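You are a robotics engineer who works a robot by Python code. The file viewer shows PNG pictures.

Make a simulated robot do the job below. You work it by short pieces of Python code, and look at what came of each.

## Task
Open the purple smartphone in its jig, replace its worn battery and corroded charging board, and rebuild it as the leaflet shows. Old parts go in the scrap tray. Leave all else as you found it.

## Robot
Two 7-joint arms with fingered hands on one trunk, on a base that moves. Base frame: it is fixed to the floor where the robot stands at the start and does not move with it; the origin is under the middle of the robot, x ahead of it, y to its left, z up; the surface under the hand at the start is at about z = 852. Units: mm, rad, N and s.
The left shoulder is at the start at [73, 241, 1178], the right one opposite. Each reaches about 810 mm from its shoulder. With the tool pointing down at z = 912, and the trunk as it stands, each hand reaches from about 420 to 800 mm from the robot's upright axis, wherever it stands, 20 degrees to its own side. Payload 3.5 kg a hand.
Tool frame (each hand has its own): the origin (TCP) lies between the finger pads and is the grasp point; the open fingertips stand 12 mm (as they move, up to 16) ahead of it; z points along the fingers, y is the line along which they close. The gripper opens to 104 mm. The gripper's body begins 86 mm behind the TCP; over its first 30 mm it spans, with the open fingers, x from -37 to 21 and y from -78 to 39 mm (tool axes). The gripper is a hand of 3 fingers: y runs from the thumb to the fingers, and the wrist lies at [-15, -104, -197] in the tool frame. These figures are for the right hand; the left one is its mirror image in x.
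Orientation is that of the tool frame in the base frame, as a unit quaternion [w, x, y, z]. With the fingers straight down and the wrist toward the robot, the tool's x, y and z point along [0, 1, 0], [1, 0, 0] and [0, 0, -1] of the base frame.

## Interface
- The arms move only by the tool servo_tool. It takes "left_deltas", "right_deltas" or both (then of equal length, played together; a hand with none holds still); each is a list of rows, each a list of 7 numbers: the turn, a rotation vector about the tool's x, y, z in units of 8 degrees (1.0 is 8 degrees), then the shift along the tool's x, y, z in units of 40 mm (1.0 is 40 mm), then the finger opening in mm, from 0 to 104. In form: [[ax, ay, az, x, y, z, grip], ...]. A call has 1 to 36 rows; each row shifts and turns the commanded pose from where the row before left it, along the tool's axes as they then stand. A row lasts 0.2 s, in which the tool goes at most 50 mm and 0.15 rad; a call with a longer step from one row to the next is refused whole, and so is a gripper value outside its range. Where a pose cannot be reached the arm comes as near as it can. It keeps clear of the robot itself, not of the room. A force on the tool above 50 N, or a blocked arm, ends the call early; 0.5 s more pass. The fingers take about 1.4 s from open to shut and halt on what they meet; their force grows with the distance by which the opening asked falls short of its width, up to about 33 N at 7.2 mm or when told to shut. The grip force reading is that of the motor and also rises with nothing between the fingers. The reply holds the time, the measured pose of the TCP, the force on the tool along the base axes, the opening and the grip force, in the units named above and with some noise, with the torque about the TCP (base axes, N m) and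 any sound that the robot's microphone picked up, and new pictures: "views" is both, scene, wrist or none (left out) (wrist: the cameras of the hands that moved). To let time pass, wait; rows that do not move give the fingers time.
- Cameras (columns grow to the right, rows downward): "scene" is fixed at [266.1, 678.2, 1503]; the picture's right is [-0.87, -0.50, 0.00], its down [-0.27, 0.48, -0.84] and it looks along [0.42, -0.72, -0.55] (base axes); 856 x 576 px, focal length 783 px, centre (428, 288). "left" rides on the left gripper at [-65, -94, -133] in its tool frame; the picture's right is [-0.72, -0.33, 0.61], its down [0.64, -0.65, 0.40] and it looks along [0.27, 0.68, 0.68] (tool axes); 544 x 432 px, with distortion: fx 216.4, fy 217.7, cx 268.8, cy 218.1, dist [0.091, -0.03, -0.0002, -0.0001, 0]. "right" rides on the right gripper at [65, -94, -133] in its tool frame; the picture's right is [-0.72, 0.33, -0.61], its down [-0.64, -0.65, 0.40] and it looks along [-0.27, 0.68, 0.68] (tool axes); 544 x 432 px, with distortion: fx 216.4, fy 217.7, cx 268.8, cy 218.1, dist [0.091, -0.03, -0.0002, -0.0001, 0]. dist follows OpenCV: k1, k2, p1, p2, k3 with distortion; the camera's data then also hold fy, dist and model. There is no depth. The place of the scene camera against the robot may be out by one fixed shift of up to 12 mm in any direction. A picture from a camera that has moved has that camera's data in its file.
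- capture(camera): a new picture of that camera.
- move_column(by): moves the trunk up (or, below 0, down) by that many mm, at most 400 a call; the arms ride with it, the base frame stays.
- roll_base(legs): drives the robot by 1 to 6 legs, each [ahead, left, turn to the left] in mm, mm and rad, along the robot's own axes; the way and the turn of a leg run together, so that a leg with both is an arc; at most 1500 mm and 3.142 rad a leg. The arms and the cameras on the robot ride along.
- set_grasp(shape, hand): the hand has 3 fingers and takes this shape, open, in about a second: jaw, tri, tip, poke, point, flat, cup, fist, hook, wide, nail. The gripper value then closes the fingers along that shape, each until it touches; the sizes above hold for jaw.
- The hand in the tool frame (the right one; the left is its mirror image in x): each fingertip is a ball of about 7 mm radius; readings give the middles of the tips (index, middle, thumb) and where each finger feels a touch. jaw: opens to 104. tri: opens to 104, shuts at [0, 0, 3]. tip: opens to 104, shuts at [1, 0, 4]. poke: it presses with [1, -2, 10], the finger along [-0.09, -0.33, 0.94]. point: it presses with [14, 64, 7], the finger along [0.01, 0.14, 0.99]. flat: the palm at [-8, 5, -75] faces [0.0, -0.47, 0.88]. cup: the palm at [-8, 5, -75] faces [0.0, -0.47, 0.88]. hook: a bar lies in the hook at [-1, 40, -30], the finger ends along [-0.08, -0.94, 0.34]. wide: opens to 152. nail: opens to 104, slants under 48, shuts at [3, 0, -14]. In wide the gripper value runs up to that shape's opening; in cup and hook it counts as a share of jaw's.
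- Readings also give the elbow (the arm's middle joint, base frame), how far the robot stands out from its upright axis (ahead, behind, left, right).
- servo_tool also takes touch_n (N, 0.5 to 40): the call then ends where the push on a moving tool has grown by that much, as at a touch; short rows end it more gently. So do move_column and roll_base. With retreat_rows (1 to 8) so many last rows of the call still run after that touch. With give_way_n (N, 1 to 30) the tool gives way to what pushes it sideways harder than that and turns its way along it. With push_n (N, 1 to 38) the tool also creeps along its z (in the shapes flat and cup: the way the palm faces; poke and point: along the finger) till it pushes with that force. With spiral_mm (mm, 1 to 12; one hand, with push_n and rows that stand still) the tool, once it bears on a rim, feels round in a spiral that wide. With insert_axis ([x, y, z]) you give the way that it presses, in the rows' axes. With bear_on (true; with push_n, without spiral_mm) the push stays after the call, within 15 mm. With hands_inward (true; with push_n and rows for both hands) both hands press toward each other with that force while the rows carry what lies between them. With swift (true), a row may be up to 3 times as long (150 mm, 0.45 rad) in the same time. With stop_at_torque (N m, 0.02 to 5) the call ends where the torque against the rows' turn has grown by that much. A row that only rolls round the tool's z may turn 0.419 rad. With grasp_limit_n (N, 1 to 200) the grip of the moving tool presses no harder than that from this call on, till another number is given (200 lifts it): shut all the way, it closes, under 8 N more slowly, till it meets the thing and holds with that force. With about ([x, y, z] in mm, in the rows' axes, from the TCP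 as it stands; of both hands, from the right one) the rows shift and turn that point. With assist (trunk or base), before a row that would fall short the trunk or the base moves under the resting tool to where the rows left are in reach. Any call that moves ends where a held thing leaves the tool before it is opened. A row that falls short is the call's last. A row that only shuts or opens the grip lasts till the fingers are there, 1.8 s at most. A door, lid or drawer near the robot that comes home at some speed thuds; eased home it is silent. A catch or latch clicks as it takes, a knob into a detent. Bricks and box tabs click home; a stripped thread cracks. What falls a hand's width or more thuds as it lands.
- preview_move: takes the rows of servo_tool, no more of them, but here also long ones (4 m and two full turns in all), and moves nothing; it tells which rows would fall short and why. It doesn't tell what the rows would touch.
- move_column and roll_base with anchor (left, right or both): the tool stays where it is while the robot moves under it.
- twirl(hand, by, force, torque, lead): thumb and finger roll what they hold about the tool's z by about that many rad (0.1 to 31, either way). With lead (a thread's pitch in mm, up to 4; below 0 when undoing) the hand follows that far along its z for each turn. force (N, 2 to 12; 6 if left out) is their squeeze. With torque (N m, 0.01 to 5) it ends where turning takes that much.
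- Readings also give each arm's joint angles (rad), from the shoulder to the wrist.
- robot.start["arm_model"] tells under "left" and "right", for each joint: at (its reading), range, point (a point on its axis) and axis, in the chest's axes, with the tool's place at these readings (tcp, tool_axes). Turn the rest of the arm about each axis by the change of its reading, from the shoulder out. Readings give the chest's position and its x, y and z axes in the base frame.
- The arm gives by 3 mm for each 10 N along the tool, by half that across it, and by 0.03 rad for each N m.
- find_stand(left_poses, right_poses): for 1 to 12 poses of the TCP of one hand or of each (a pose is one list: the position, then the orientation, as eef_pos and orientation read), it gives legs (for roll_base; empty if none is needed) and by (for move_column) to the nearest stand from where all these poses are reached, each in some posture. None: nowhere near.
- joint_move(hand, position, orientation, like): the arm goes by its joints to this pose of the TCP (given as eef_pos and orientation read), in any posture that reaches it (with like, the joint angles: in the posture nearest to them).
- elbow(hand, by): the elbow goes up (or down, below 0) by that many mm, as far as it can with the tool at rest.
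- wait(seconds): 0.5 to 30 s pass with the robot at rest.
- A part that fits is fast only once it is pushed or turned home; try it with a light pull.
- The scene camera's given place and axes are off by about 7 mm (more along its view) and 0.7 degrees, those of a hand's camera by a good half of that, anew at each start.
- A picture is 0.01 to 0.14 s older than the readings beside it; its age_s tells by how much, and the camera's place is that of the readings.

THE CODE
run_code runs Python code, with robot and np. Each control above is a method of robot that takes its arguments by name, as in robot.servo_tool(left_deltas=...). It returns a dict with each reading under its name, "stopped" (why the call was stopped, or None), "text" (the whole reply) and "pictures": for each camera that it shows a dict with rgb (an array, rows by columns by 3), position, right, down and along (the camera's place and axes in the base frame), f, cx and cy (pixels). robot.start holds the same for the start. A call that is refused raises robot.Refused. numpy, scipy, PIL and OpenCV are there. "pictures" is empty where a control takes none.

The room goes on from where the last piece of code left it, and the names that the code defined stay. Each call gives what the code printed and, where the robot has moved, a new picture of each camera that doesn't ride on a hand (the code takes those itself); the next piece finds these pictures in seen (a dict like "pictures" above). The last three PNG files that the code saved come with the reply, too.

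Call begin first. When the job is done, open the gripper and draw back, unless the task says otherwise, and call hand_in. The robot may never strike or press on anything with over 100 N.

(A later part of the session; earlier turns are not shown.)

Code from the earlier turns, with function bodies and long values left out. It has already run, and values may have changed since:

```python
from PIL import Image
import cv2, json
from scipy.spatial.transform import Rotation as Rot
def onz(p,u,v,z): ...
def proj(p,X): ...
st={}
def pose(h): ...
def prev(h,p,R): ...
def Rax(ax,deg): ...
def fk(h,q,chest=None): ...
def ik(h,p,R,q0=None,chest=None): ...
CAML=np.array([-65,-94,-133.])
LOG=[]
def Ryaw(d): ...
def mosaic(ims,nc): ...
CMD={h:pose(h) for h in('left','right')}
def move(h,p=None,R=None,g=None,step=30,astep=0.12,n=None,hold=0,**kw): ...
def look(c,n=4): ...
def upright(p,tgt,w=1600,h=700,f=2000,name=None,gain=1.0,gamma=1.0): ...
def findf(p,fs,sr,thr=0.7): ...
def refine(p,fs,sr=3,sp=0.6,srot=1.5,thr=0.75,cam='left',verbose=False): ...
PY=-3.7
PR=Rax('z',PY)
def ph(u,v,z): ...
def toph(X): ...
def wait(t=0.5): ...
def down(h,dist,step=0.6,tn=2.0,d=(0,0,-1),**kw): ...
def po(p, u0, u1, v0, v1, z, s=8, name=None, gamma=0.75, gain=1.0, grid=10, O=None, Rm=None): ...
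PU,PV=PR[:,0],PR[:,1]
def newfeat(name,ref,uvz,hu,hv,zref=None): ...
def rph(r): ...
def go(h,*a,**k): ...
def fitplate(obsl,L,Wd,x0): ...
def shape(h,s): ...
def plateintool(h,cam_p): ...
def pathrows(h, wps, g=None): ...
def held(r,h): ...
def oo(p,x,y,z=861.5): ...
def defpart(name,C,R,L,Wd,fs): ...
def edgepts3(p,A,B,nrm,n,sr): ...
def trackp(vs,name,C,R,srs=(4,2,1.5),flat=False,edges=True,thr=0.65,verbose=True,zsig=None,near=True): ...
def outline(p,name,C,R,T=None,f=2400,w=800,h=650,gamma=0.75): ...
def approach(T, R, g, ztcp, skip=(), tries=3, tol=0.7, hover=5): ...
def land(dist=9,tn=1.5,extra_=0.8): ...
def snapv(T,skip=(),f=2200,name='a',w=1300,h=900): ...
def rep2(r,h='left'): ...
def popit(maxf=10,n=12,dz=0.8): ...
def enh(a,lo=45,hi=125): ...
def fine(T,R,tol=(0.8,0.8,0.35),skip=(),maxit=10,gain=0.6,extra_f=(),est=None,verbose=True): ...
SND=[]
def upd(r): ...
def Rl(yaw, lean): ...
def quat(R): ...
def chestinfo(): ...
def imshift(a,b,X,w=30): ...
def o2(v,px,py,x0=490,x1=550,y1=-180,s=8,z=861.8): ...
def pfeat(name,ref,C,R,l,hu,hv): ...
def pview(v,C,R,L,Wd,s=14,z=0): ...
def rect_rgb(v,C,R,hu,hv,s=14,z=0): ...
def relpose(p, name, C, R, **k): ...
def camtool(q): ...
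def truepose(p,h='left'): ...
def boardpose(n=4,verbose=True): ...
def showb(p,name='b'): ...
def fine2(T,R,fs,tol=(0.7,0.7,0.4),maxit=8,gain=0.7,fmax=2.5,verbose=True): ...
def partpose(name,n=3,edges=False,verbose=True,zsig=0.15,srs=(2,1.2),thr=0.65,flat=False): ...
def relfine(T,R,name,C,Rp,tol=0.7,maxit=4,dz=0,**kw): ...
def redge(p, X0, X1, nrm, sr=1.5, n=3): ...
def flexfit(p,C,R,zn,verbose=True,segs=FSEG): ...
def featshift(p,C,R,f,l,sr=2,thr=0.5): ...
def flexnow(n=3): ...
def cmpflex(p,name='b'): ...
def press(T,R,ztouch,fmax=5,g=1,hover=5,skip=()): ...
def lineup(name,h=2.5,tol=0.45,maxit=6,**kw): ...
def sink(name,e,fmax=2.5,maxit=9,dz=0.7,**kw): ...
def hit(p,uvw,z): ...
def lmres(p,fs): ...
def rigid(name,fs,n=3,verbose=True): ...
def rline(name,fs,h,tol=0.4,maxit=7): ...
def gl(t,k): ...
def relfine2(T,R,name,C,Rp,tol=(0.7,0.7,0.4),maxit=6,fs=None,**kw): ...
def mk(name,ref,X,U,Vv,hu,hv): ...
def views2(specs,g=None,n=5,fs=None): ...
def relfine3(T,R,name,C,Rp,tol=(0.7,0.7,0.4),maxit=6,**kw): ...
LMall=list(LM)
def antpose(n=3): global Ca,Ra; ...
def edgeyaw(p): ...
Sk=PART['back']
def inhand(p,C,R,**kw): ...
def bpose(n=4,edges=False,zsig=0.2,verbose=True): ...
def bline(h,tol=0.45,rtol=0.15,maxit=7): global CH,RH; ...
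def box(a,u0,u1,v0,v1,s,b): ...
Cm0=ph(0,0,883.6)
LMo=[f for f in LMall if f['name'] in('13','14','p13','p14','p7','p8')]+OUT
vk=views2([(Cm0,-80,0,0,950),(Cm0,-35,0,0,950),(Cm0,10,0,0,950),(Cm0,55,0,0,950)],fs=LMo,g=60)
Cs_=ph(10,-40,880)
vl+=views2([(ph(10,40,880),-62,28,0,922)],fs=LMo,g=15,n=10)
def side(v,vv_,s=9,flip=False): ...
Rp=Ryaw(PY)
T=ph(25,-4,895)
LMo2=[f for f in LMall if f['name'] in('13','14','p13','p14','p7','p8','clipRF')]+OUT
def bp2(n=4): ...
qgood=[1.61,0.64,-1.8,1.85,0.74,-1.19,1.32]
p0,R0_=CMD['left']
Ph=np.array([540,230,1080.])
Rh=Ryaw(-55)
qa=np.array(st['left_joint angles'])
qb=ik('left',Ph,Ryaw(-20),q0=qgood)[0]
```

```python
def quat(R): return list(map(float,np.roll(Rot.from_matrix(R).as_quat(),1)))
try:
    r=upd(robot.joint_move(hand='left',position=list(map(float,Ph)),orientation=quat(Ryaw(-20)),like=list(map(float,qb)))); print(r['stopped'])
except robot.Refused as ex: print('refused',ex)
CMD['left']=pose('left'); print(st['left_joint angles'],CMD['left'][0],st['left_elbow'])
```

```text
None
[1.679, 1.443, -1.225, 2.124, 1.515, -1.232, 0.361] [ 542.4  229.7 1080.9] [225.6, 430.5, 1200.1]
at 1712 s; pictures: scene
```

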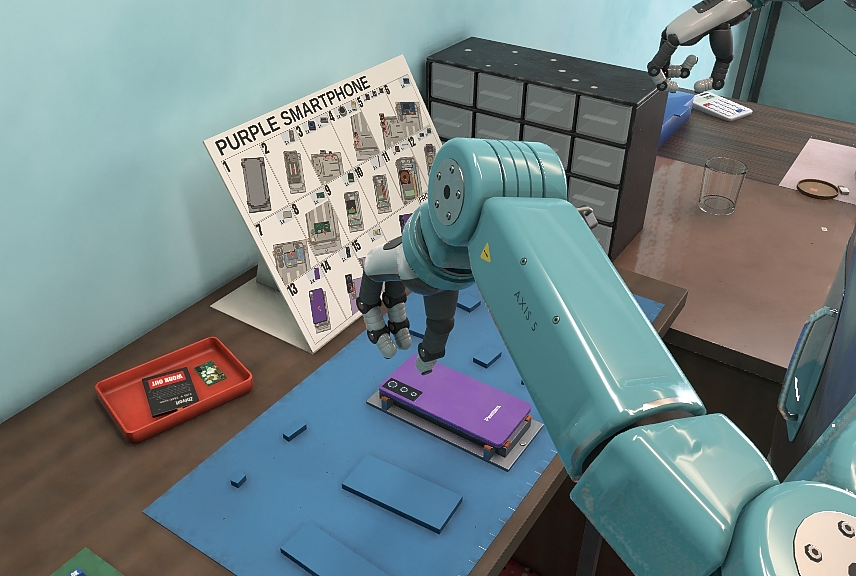

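```python
T=ph(25,-6,895)
go('left',T+[0,0,60],Rp,g=20,step=25,hold=1); print(st['left_joint angles'],pose('left')[0]-T)
go('left',T+[0,0,6],step=10,hold=2); print(pose('left')[0]-T)
n0=len(SND)
r=down('left',10,step=0.7,tn=1.2,blend=0); rep2(r)
pa=bp2(6); print(toph(truepose(pa)[0]),[f['name'] for f,_,_ in findf(pa,LMo2,2,0.75)])
Image.fromarray(upright(pa,ph(20,-20,880),w=1600,h=1000,f=1200,gamma=0.7)['rgb']).save('a.png')
```

```text
[1.492, 0.815, -1.419, 2.082, 0.831, -1.398, 1.211] [-3.36  2.6  59.  ]
[-4.06  0.6   5.  ]
   >> 1717.9 heard: snap
STOPPED: stopped in row 8 (left hand): the force on the tool changed by as much as was asked; the commanded pose now lies on the row's line, as far along as the tool got
t 1717.9 [ 23.17  -6.52 895.6 ] F [0.1 0.1 0.3] gap 19.7 gf 0.1 [] ['heard: snap']
backH C [579.6   64.92 883.55] rel seat [-0.55  0.69 -0.05] rot [-0.42 -0.28 -0.1 ] nf 2 [0.99 0.98] ne 8 med 0.08
[ 21.66  -7.21 895.89] ['13', '14', 'p13', 'p14', 'p7', 'p8']
at 1718 s; pictures: scene, a.png
```

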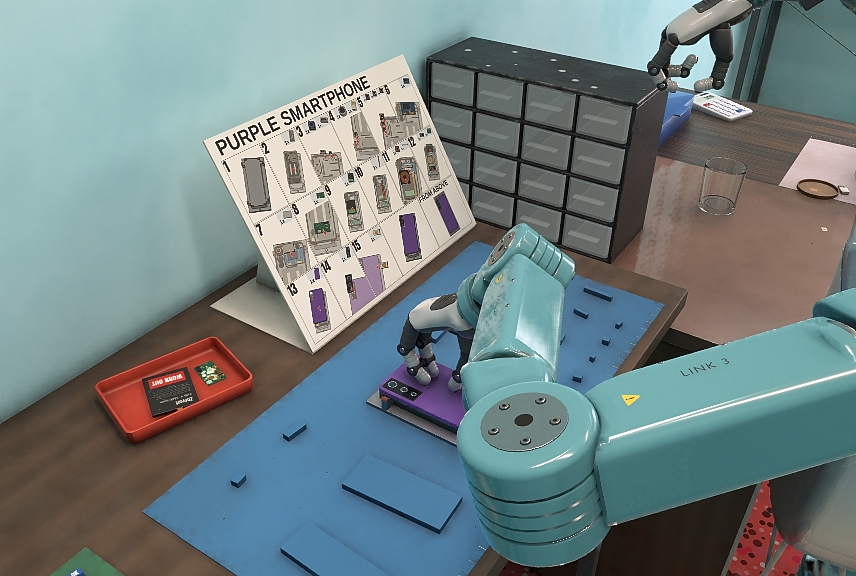

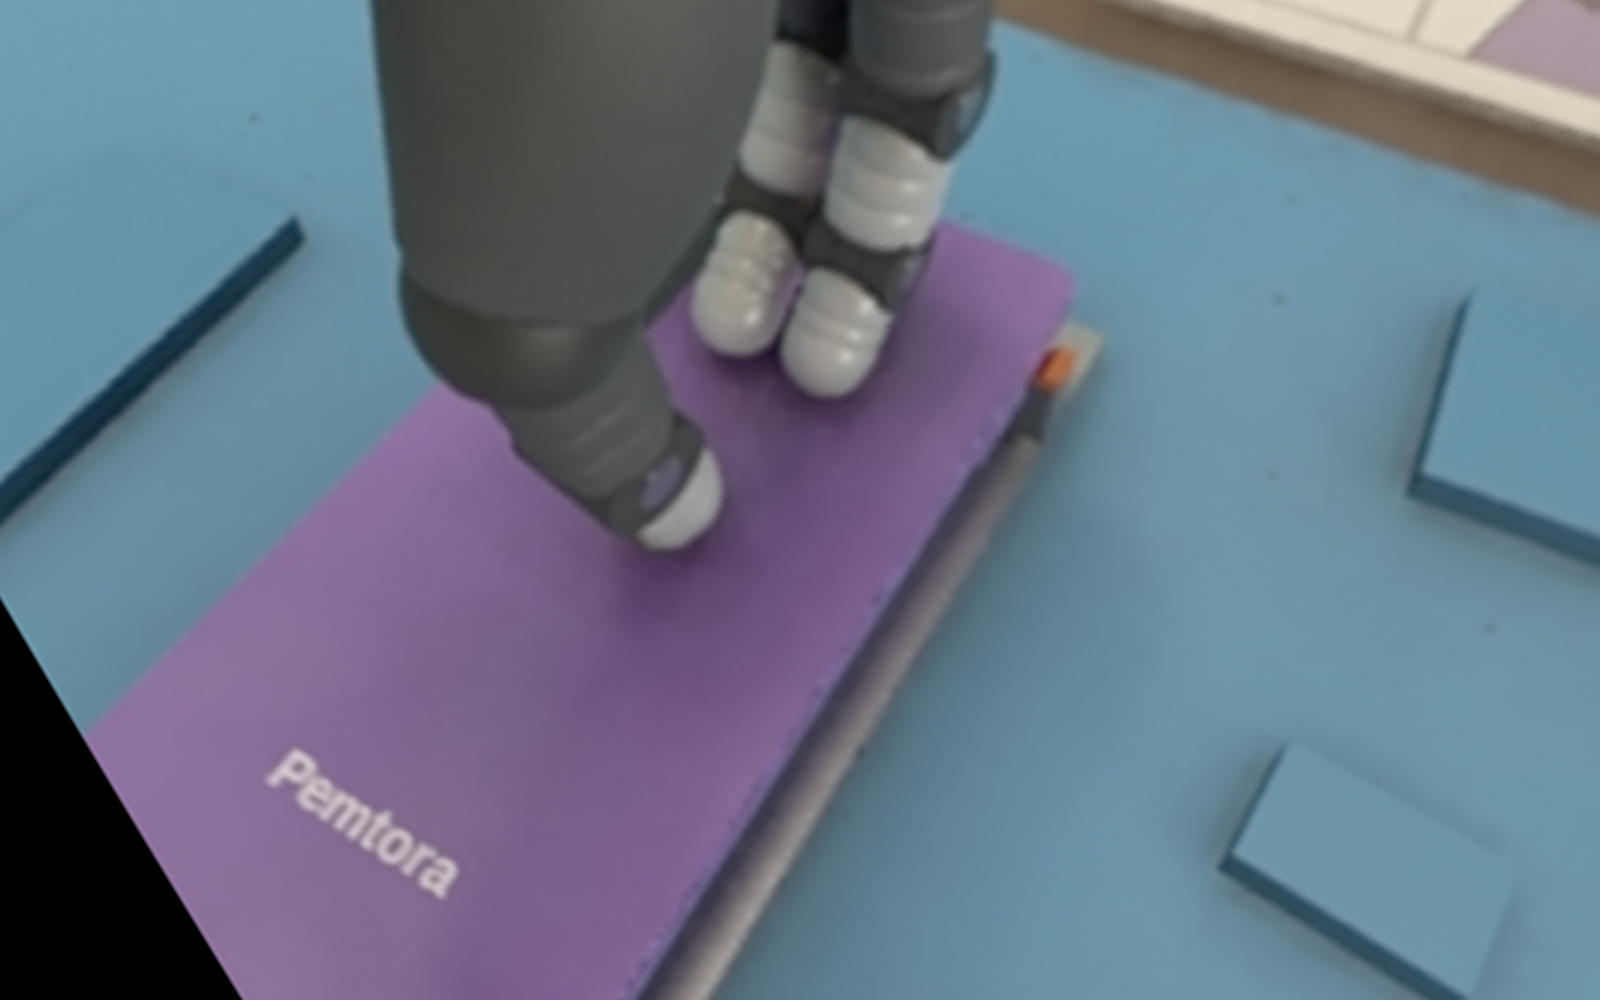

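```python
r=move('left',CMD['left'][0]+[0,0,40],step=10,hold=1); rep2(r)
vl2=views2([(Cs_,80,25,0,922)],fs=LMo,g=15,n=10)
go('left',CMD['left'][0]+[0,0,25],step=15); go('left',[580,64,960],Ryaw(40),step=25)
vk2=views2([(Cm0,10,0,0,950),(Cm0,-35,0,0,950),(Cm0,-80,0,0,950)],fs=LMo,g=15)
Ck3,Rk3=trackp(vk2+vl2,'backH',Sk['C'],PR,srs=(3,1.5),edges=True,near=False)
Image.fromarray(np.vstack([side(vl[0],-39.75),side(vl2[0],-39.75),side(vk[0],39.75),side(vk2[2],39.75)])).save('b.png')
ims=[]
for v in vk2:
    a=po(v,-95,95,-50,50,883.6,s=6); box(a,-95,95,-50,50,6,(83.65,39.75,-83.65,-39.75)); ims.append(a)
Image.fromarray(mosaic(ims,3)).save('a.png'); print(st['left_joint angles'],SND[-3:])
```

```text
>> 1719.1 heard: pop
t 1719.1 [ 21.9  -7.  935. ] F [ 0.  -0.1 -0.6] gap 19.7 gf 0.1 [] ['heard: pop']
backH C [579.61  64.01 883.7 ] rel seat [-0.48 -0.22  0.1 ] rot [-0.36 -0.32  0.14] nf 14 [0.99 0.99 0.95 0.95 0.98 0.99 0.95 0.95 0.99 0.99 0.94 0.98 0.94 0.97] ne 119 med 0.68
[1.773, 0.723, -1.805, 1.276, 2.236, -1.023, -1.066] [(1577.5, 'heard: snap'), (1717.9, 'heard: snap'), (1719.1, 'heard: pop')]
at 1733 s; pictures: scene, b.png, a.png
```

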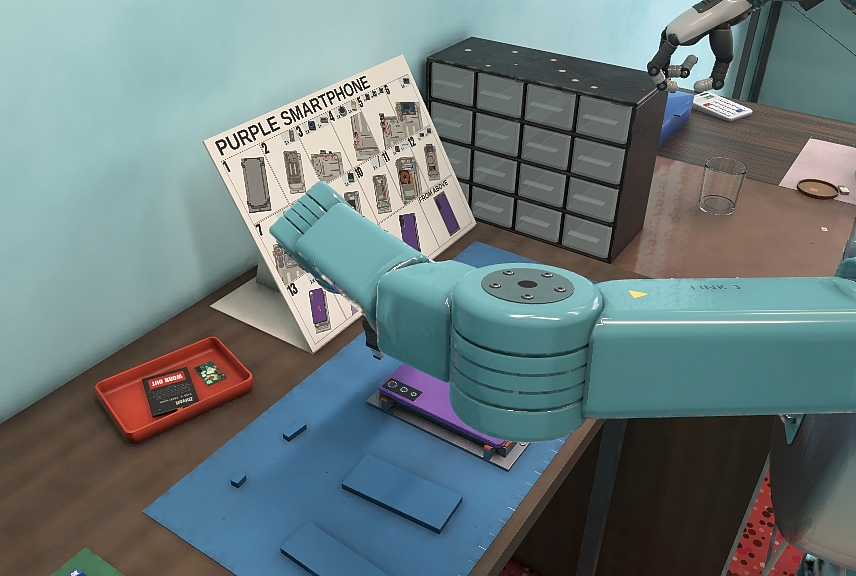

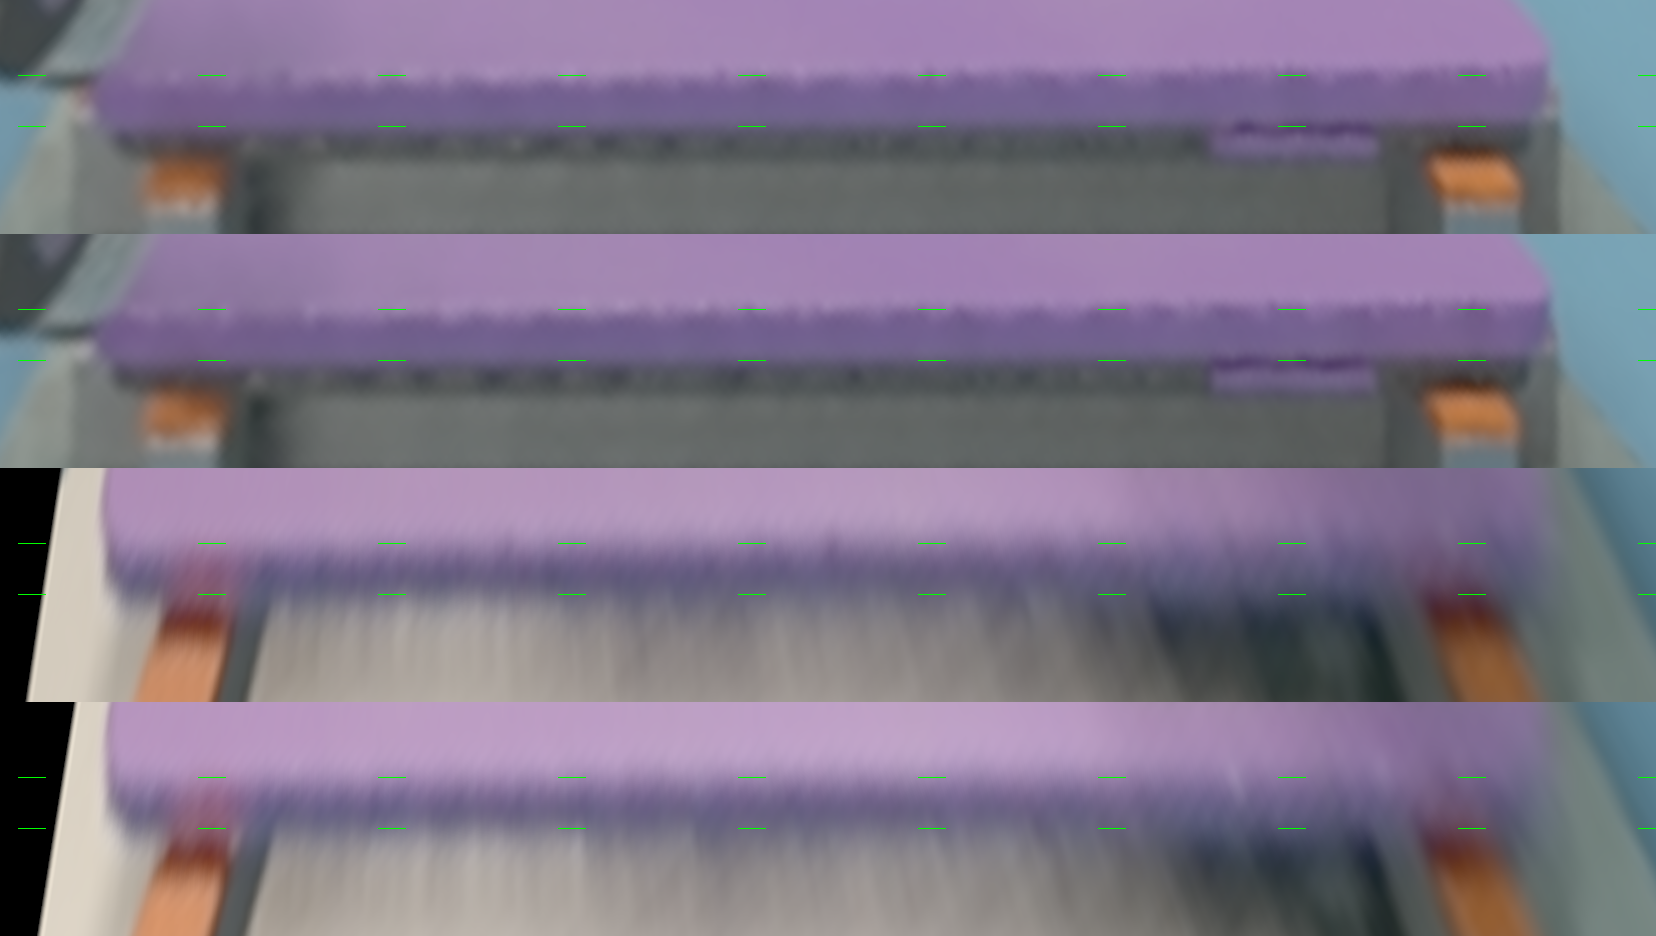

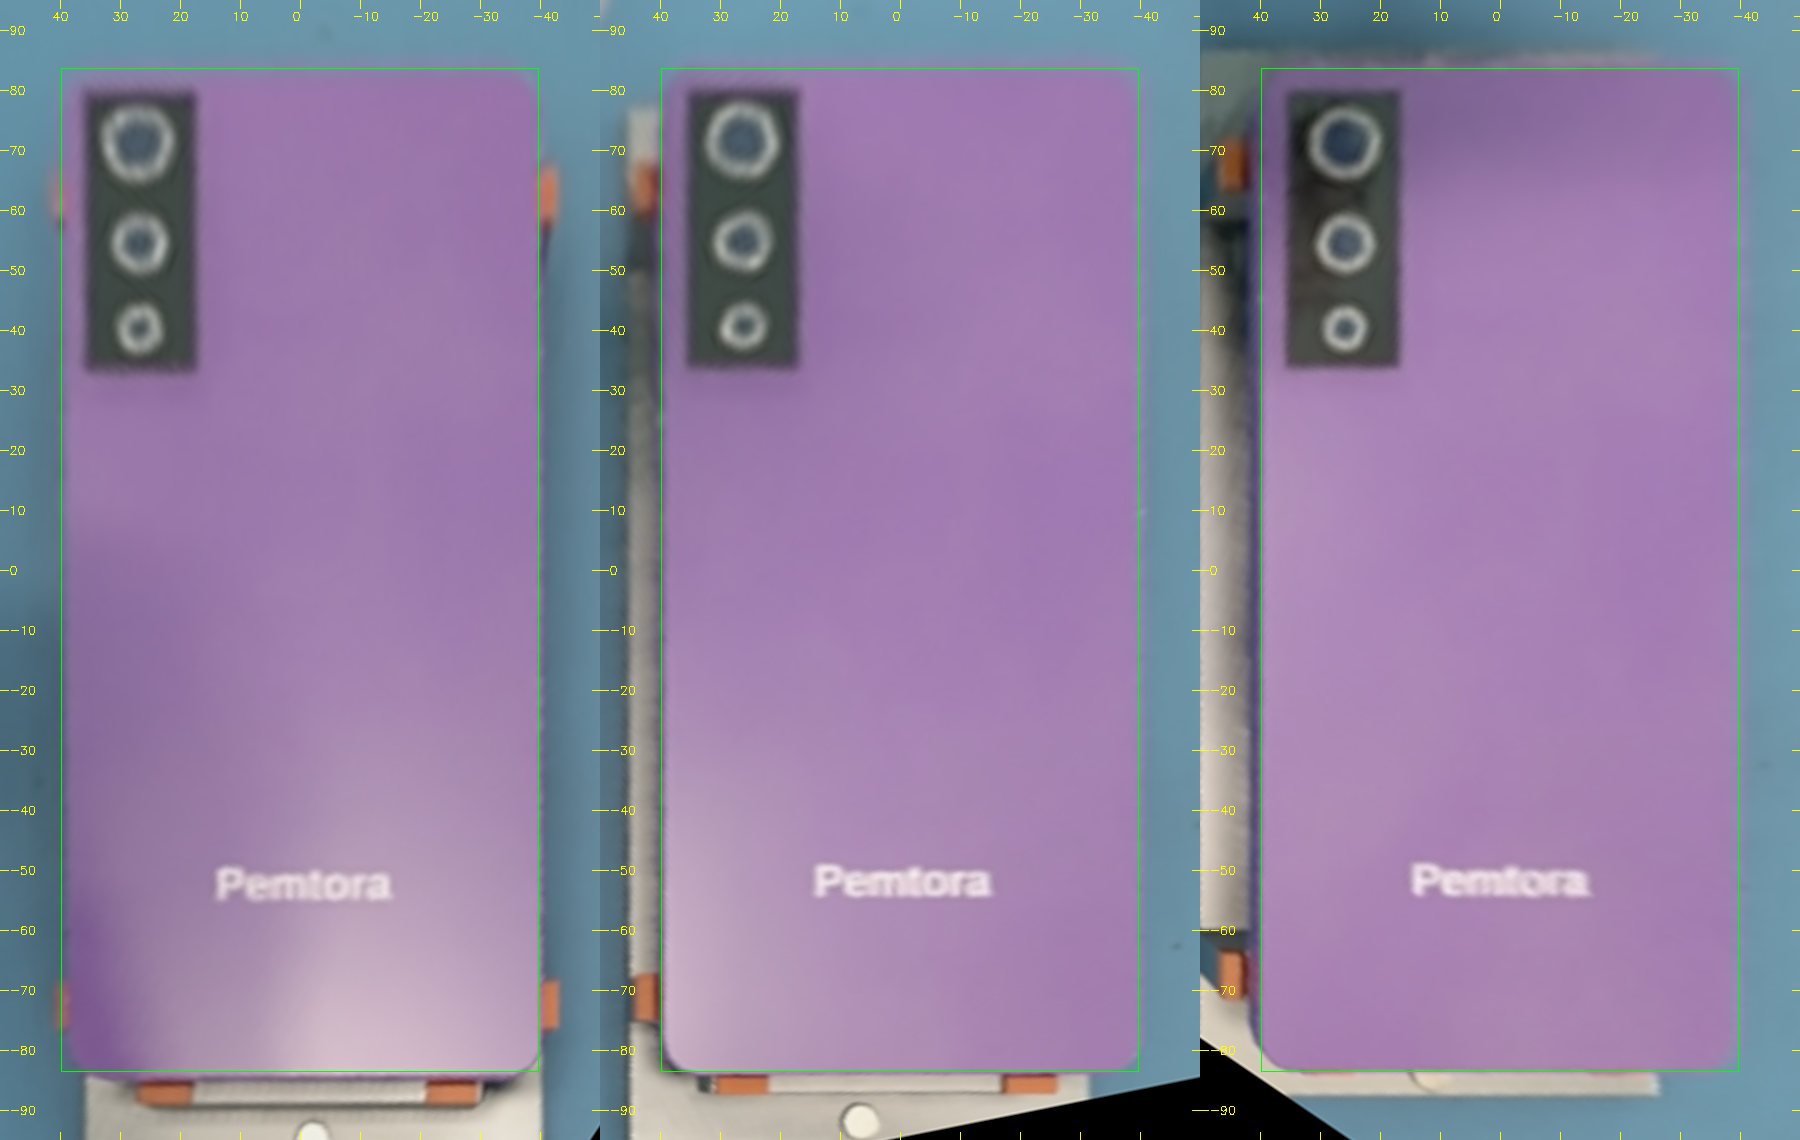

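```python
Rq=Ryaw(PY-90); Tn=ph(-107,7,886.8)
go('left',Tn+[0,0,50],Rq,g=2,step=25,hold=1); go('left',Tn+[0,0,10],step=10,hold=1)
r=down('left',10,step=1.5,tn=1.5,blend=0.25); rep2(r); print(r['left_fingertips'])
p=refine(look('left',4),LMo,sr=3,verbose=True); pt,Rt=truepose(p); print(toph(pt))
Image.fromarray(cv2.resize(p['rgb'].astype(np.uint8),None,fx=2.5,fy=2.5,interpolation=cv2.INTER_CUBIC)).save('a.png')
```

```text
t 1738.7 [-107.5     5.78  887.1 ] F [-0.8  0.5 -0.2] gap 0.1 gf 15.5 [] []
[[-5.9, 2.9, 3.3], [10.4, 0.1, 3.2], [1.3, -3.0, 1.6]]
['jigC', 'rul2', 'rul3'] d [ 0.01 -0.59  0.04 -0.66  1.01  1.53] rms 0.18403704906653762
[-107.28    5.47  887.61]
at 1739 s; pictures: scene, a.png
```

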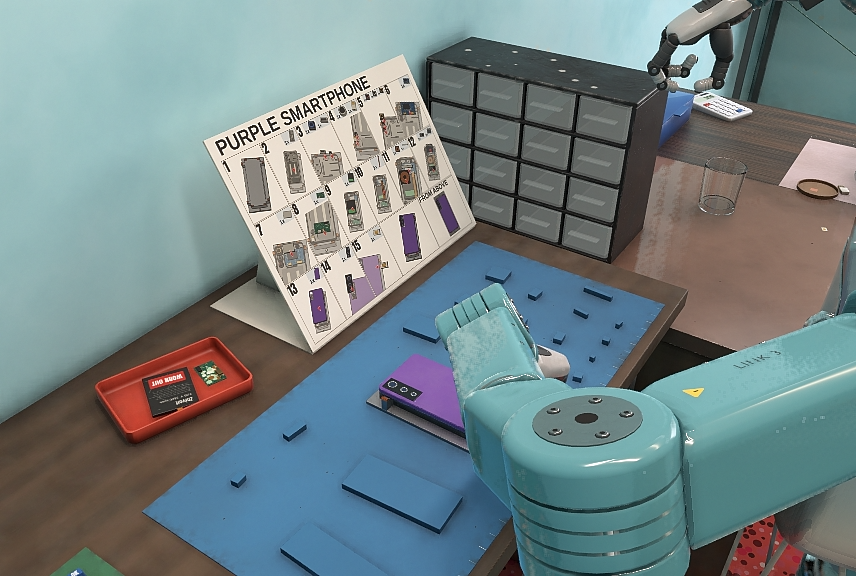

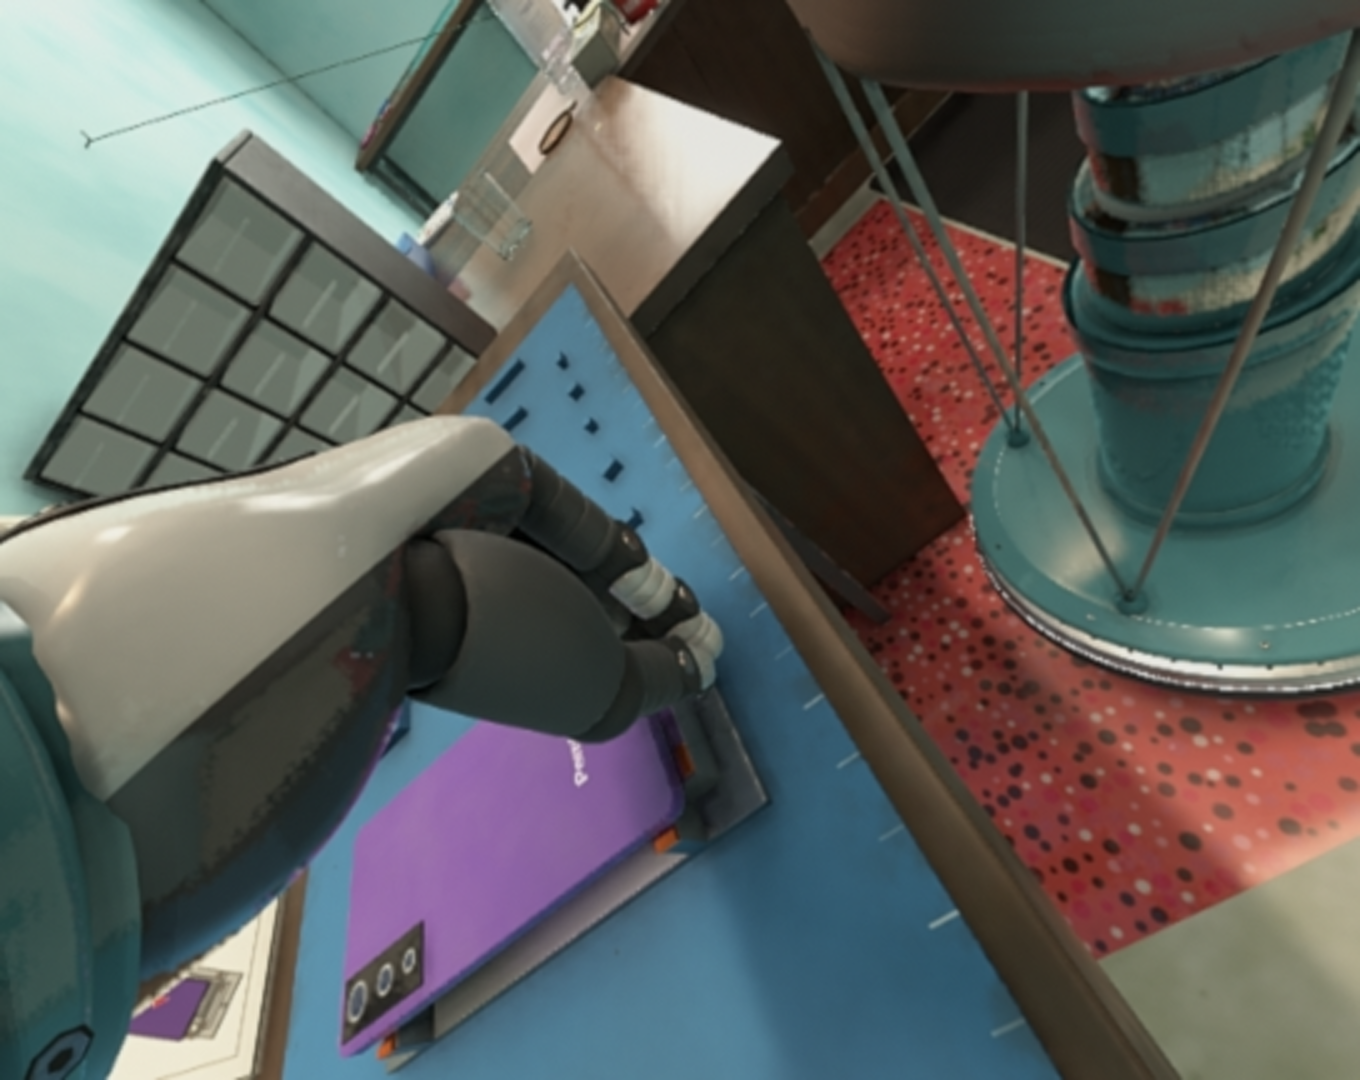

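```python
r=move('left',CMD['left'][0]+[0,0,-2.0]+PU*2,g=8,step=1,hold=3,blend=0); rep2(r); print(r['left_fingertips'])
pr=refine(look('left',8),LMo,sr=3,verbose=True); print(toph(truepose(pr)[0]))
ST=[newfeat('jc',pr,(-96,40.8,855.2),6,6),newfeat('cLN',pr,(-70,44,875.3),7,3),newfeat('cLF',pr,(70,44.5,875.3),8,3.5),newfeat('r1',pr,(-125,45,852.5),7,25),newfeat('r2',pr,(-125,-25,852.5),7,15)]
ST+=[mk('p13b',pr,f['X'],f['U'],f['V'],f['hu'],f['hv']) for f in LMall if f['name']=='p13']
MV=[newfeat('lens',pr,(56,26.5,884.3),22,8),newfeat('corner',pr,(-78,33,882.6),8,6)]
def covshift(n=6):
    p=refine(look('left',n),ST,sr=3,thr=0.7); out=[]
    for f,uv,c in findf(p,MV,3,0.5): out.append((f['name'],(PR.T@(onz(p,*uv,f['X'][2])-f['X']))[:2].round(2),round(float(c),2)))
    print('  tcp',toph(truepose(p)[0]),out,[(f['name'],(proj(p,f['X'])-uv).round(1)) for f,uv,c in findf(p,ST[:3],3,0.7)]); return p
n0=len(SND)
r=down('left',6,step=0.4,tn=1.2,d=PU,blend=0); rep2(r); p=covshift()
r=wait(0.6); rep2(r)
Image.fromarray(np.vstack([upright(v,ph(0,38,880),w=1800,h=600,f=1900,gamma=0.6)['rgb'] for v in(pr,p)])).save('a.png')
```

```text
t 1740.7 [-104.51    7.67  885.4 ] F [-0.1 -0.  -0.3] gap 7.8 gf 0.0 [] []
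[[-6.3, 10.5, 3.8], [10.3, 10.9, 4.0], [0.6, -12.0, 3.1]]
['jigC', 'rul2', 'rul3'] d [-0.24 -0.31  0.07 -0.53  0.66  0.39] rms 0.10568658970486025
[-105.69    6.58  884.89]
STOPPED: stopped in row 14 (left hand): the force on the tool changed by as much as was asked; the commanded pose now lies on the row's line, as far along as the tool got
t 1744.1 [-100.02    7.86  885.2 ] F [-2.1 -0.1  0. ] gap 8.8 gf 0.1 [('mid', [16.3, 11.4, 2.5])] []
  tcp [-100.45    5.96  885.34] [('lens', array([ 0.69, -0.9 ]), 0.96), ('corner', array([-0.03, -0.33]), 0.67)] [('jc', array([0.2, 0.1])), ('cLN', array([ 0.3, -0.2]))]
t 1744.7 [-99.91   7.77 885.5 ] F [-2.3 -0.2  0. ] gap 7.8 gf 0.0 [('mid', [16.5, 12.2, 3.0])] []
at 1745 s; pictures: scene, a.png
```

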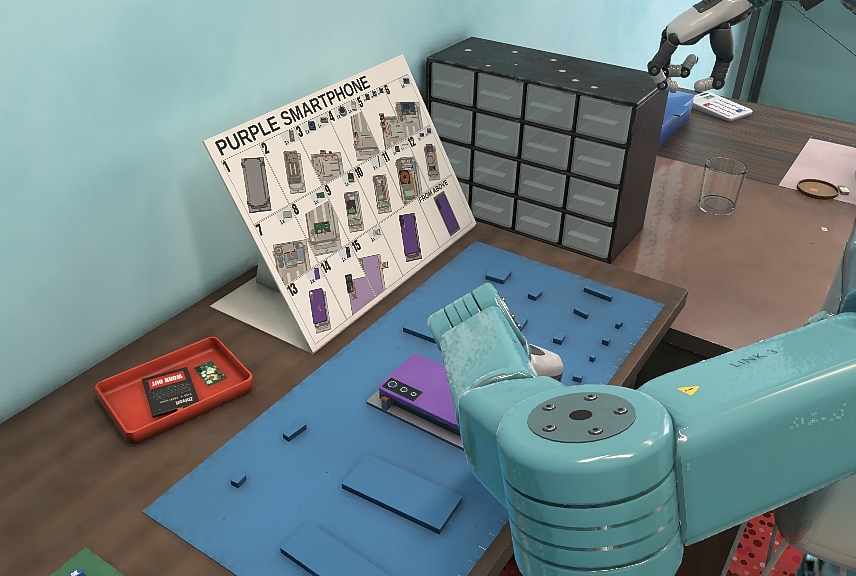

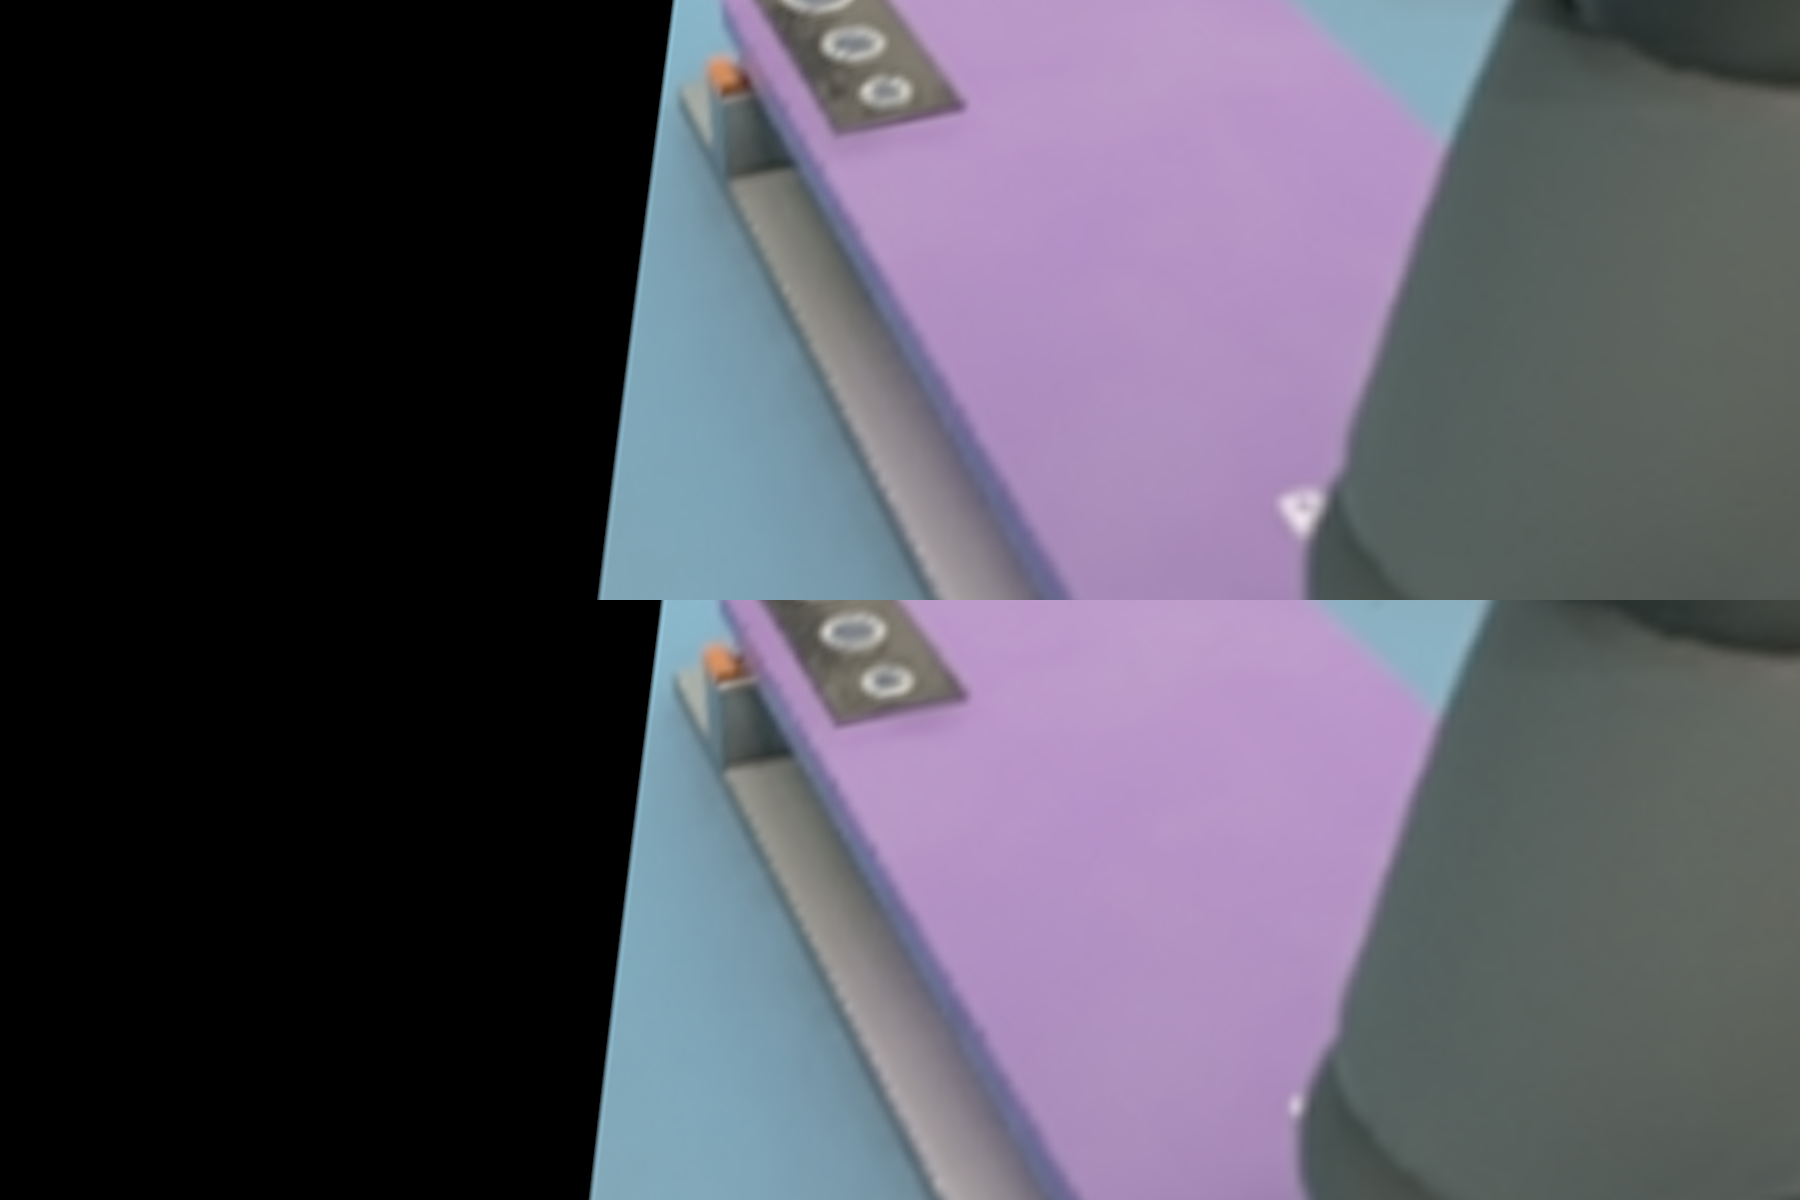

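```python
r=move('left',CMD['left'][0]-PU*5,step=2,hold=2,blend=0); rep2(r); p=covshift()
go('left',CMD['left'][0]+[0,0,45],step=12); go('left',[560,64,960],Ryaw(-80),g=15,step=20)
vk3=views2([(Cm0,-80,0,0,950),(Cm0,-35,0,0,950),(Cm0,10,0,0,950)],fs=LMo,g=15)
go('left',[580,64,960],Ryaw(45),step=25)
vl3=views2([(Cs_,80,25,0,922)],fs=LMo,g=15,n=10)
Ck4,Rk4=trackp(vk3+vl3,'backH',Sk['C'],PR,srs=(3,1.5),edges=True,near=False)
Image.fromarray(np.vstack([side(vl[0],-39.75),side(vl2[0],-39.75),side(vl3[0],-39.75)])).save('b.png')
Image.fromarray(np.vstack([upright(v[0],ph(62,-39,879),w=1500,h=500,f=4000,gamma=0.6)['rgb'] for v in(vl,vl2,vl3)])).save('a.png'); print(st['left_joint angles'],SND[-2:])
```

```text
t 1745.7 [-104.39    7.38  885.  ] F [0.1 0.  0.2] gap 7.9 gf 0.0 [] []
  tcp [-104.93    6.76  884.19] [('lens', array([ 0.22, -0.54]), 0.98), ('corner', array([ 0.51, -0.15]), 0.93)] [('jc', array([0.1, 0. ])), ('cLN', array([-0. ,  0.1]))]
backH C [579.75  63.75 883.46] rel seat [-0.32 -0.47 -0.14] rot [-0.74 -0.59  0.15] nf 13 [0.98 0.99 0.92 0.98 0.98 0.99 0.95 0.95 0.99 0.99 0.92 0.95 0.98] ne 110 med 0.51
[2.082, -0.325, -2.419, 1.632, 1.894, -1.721, 3.007] [(1717.9, 'heard: snap'), (1719.1, 'heard: pop')]
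at 1761 s; pictures: scene, b.png, a.png
```

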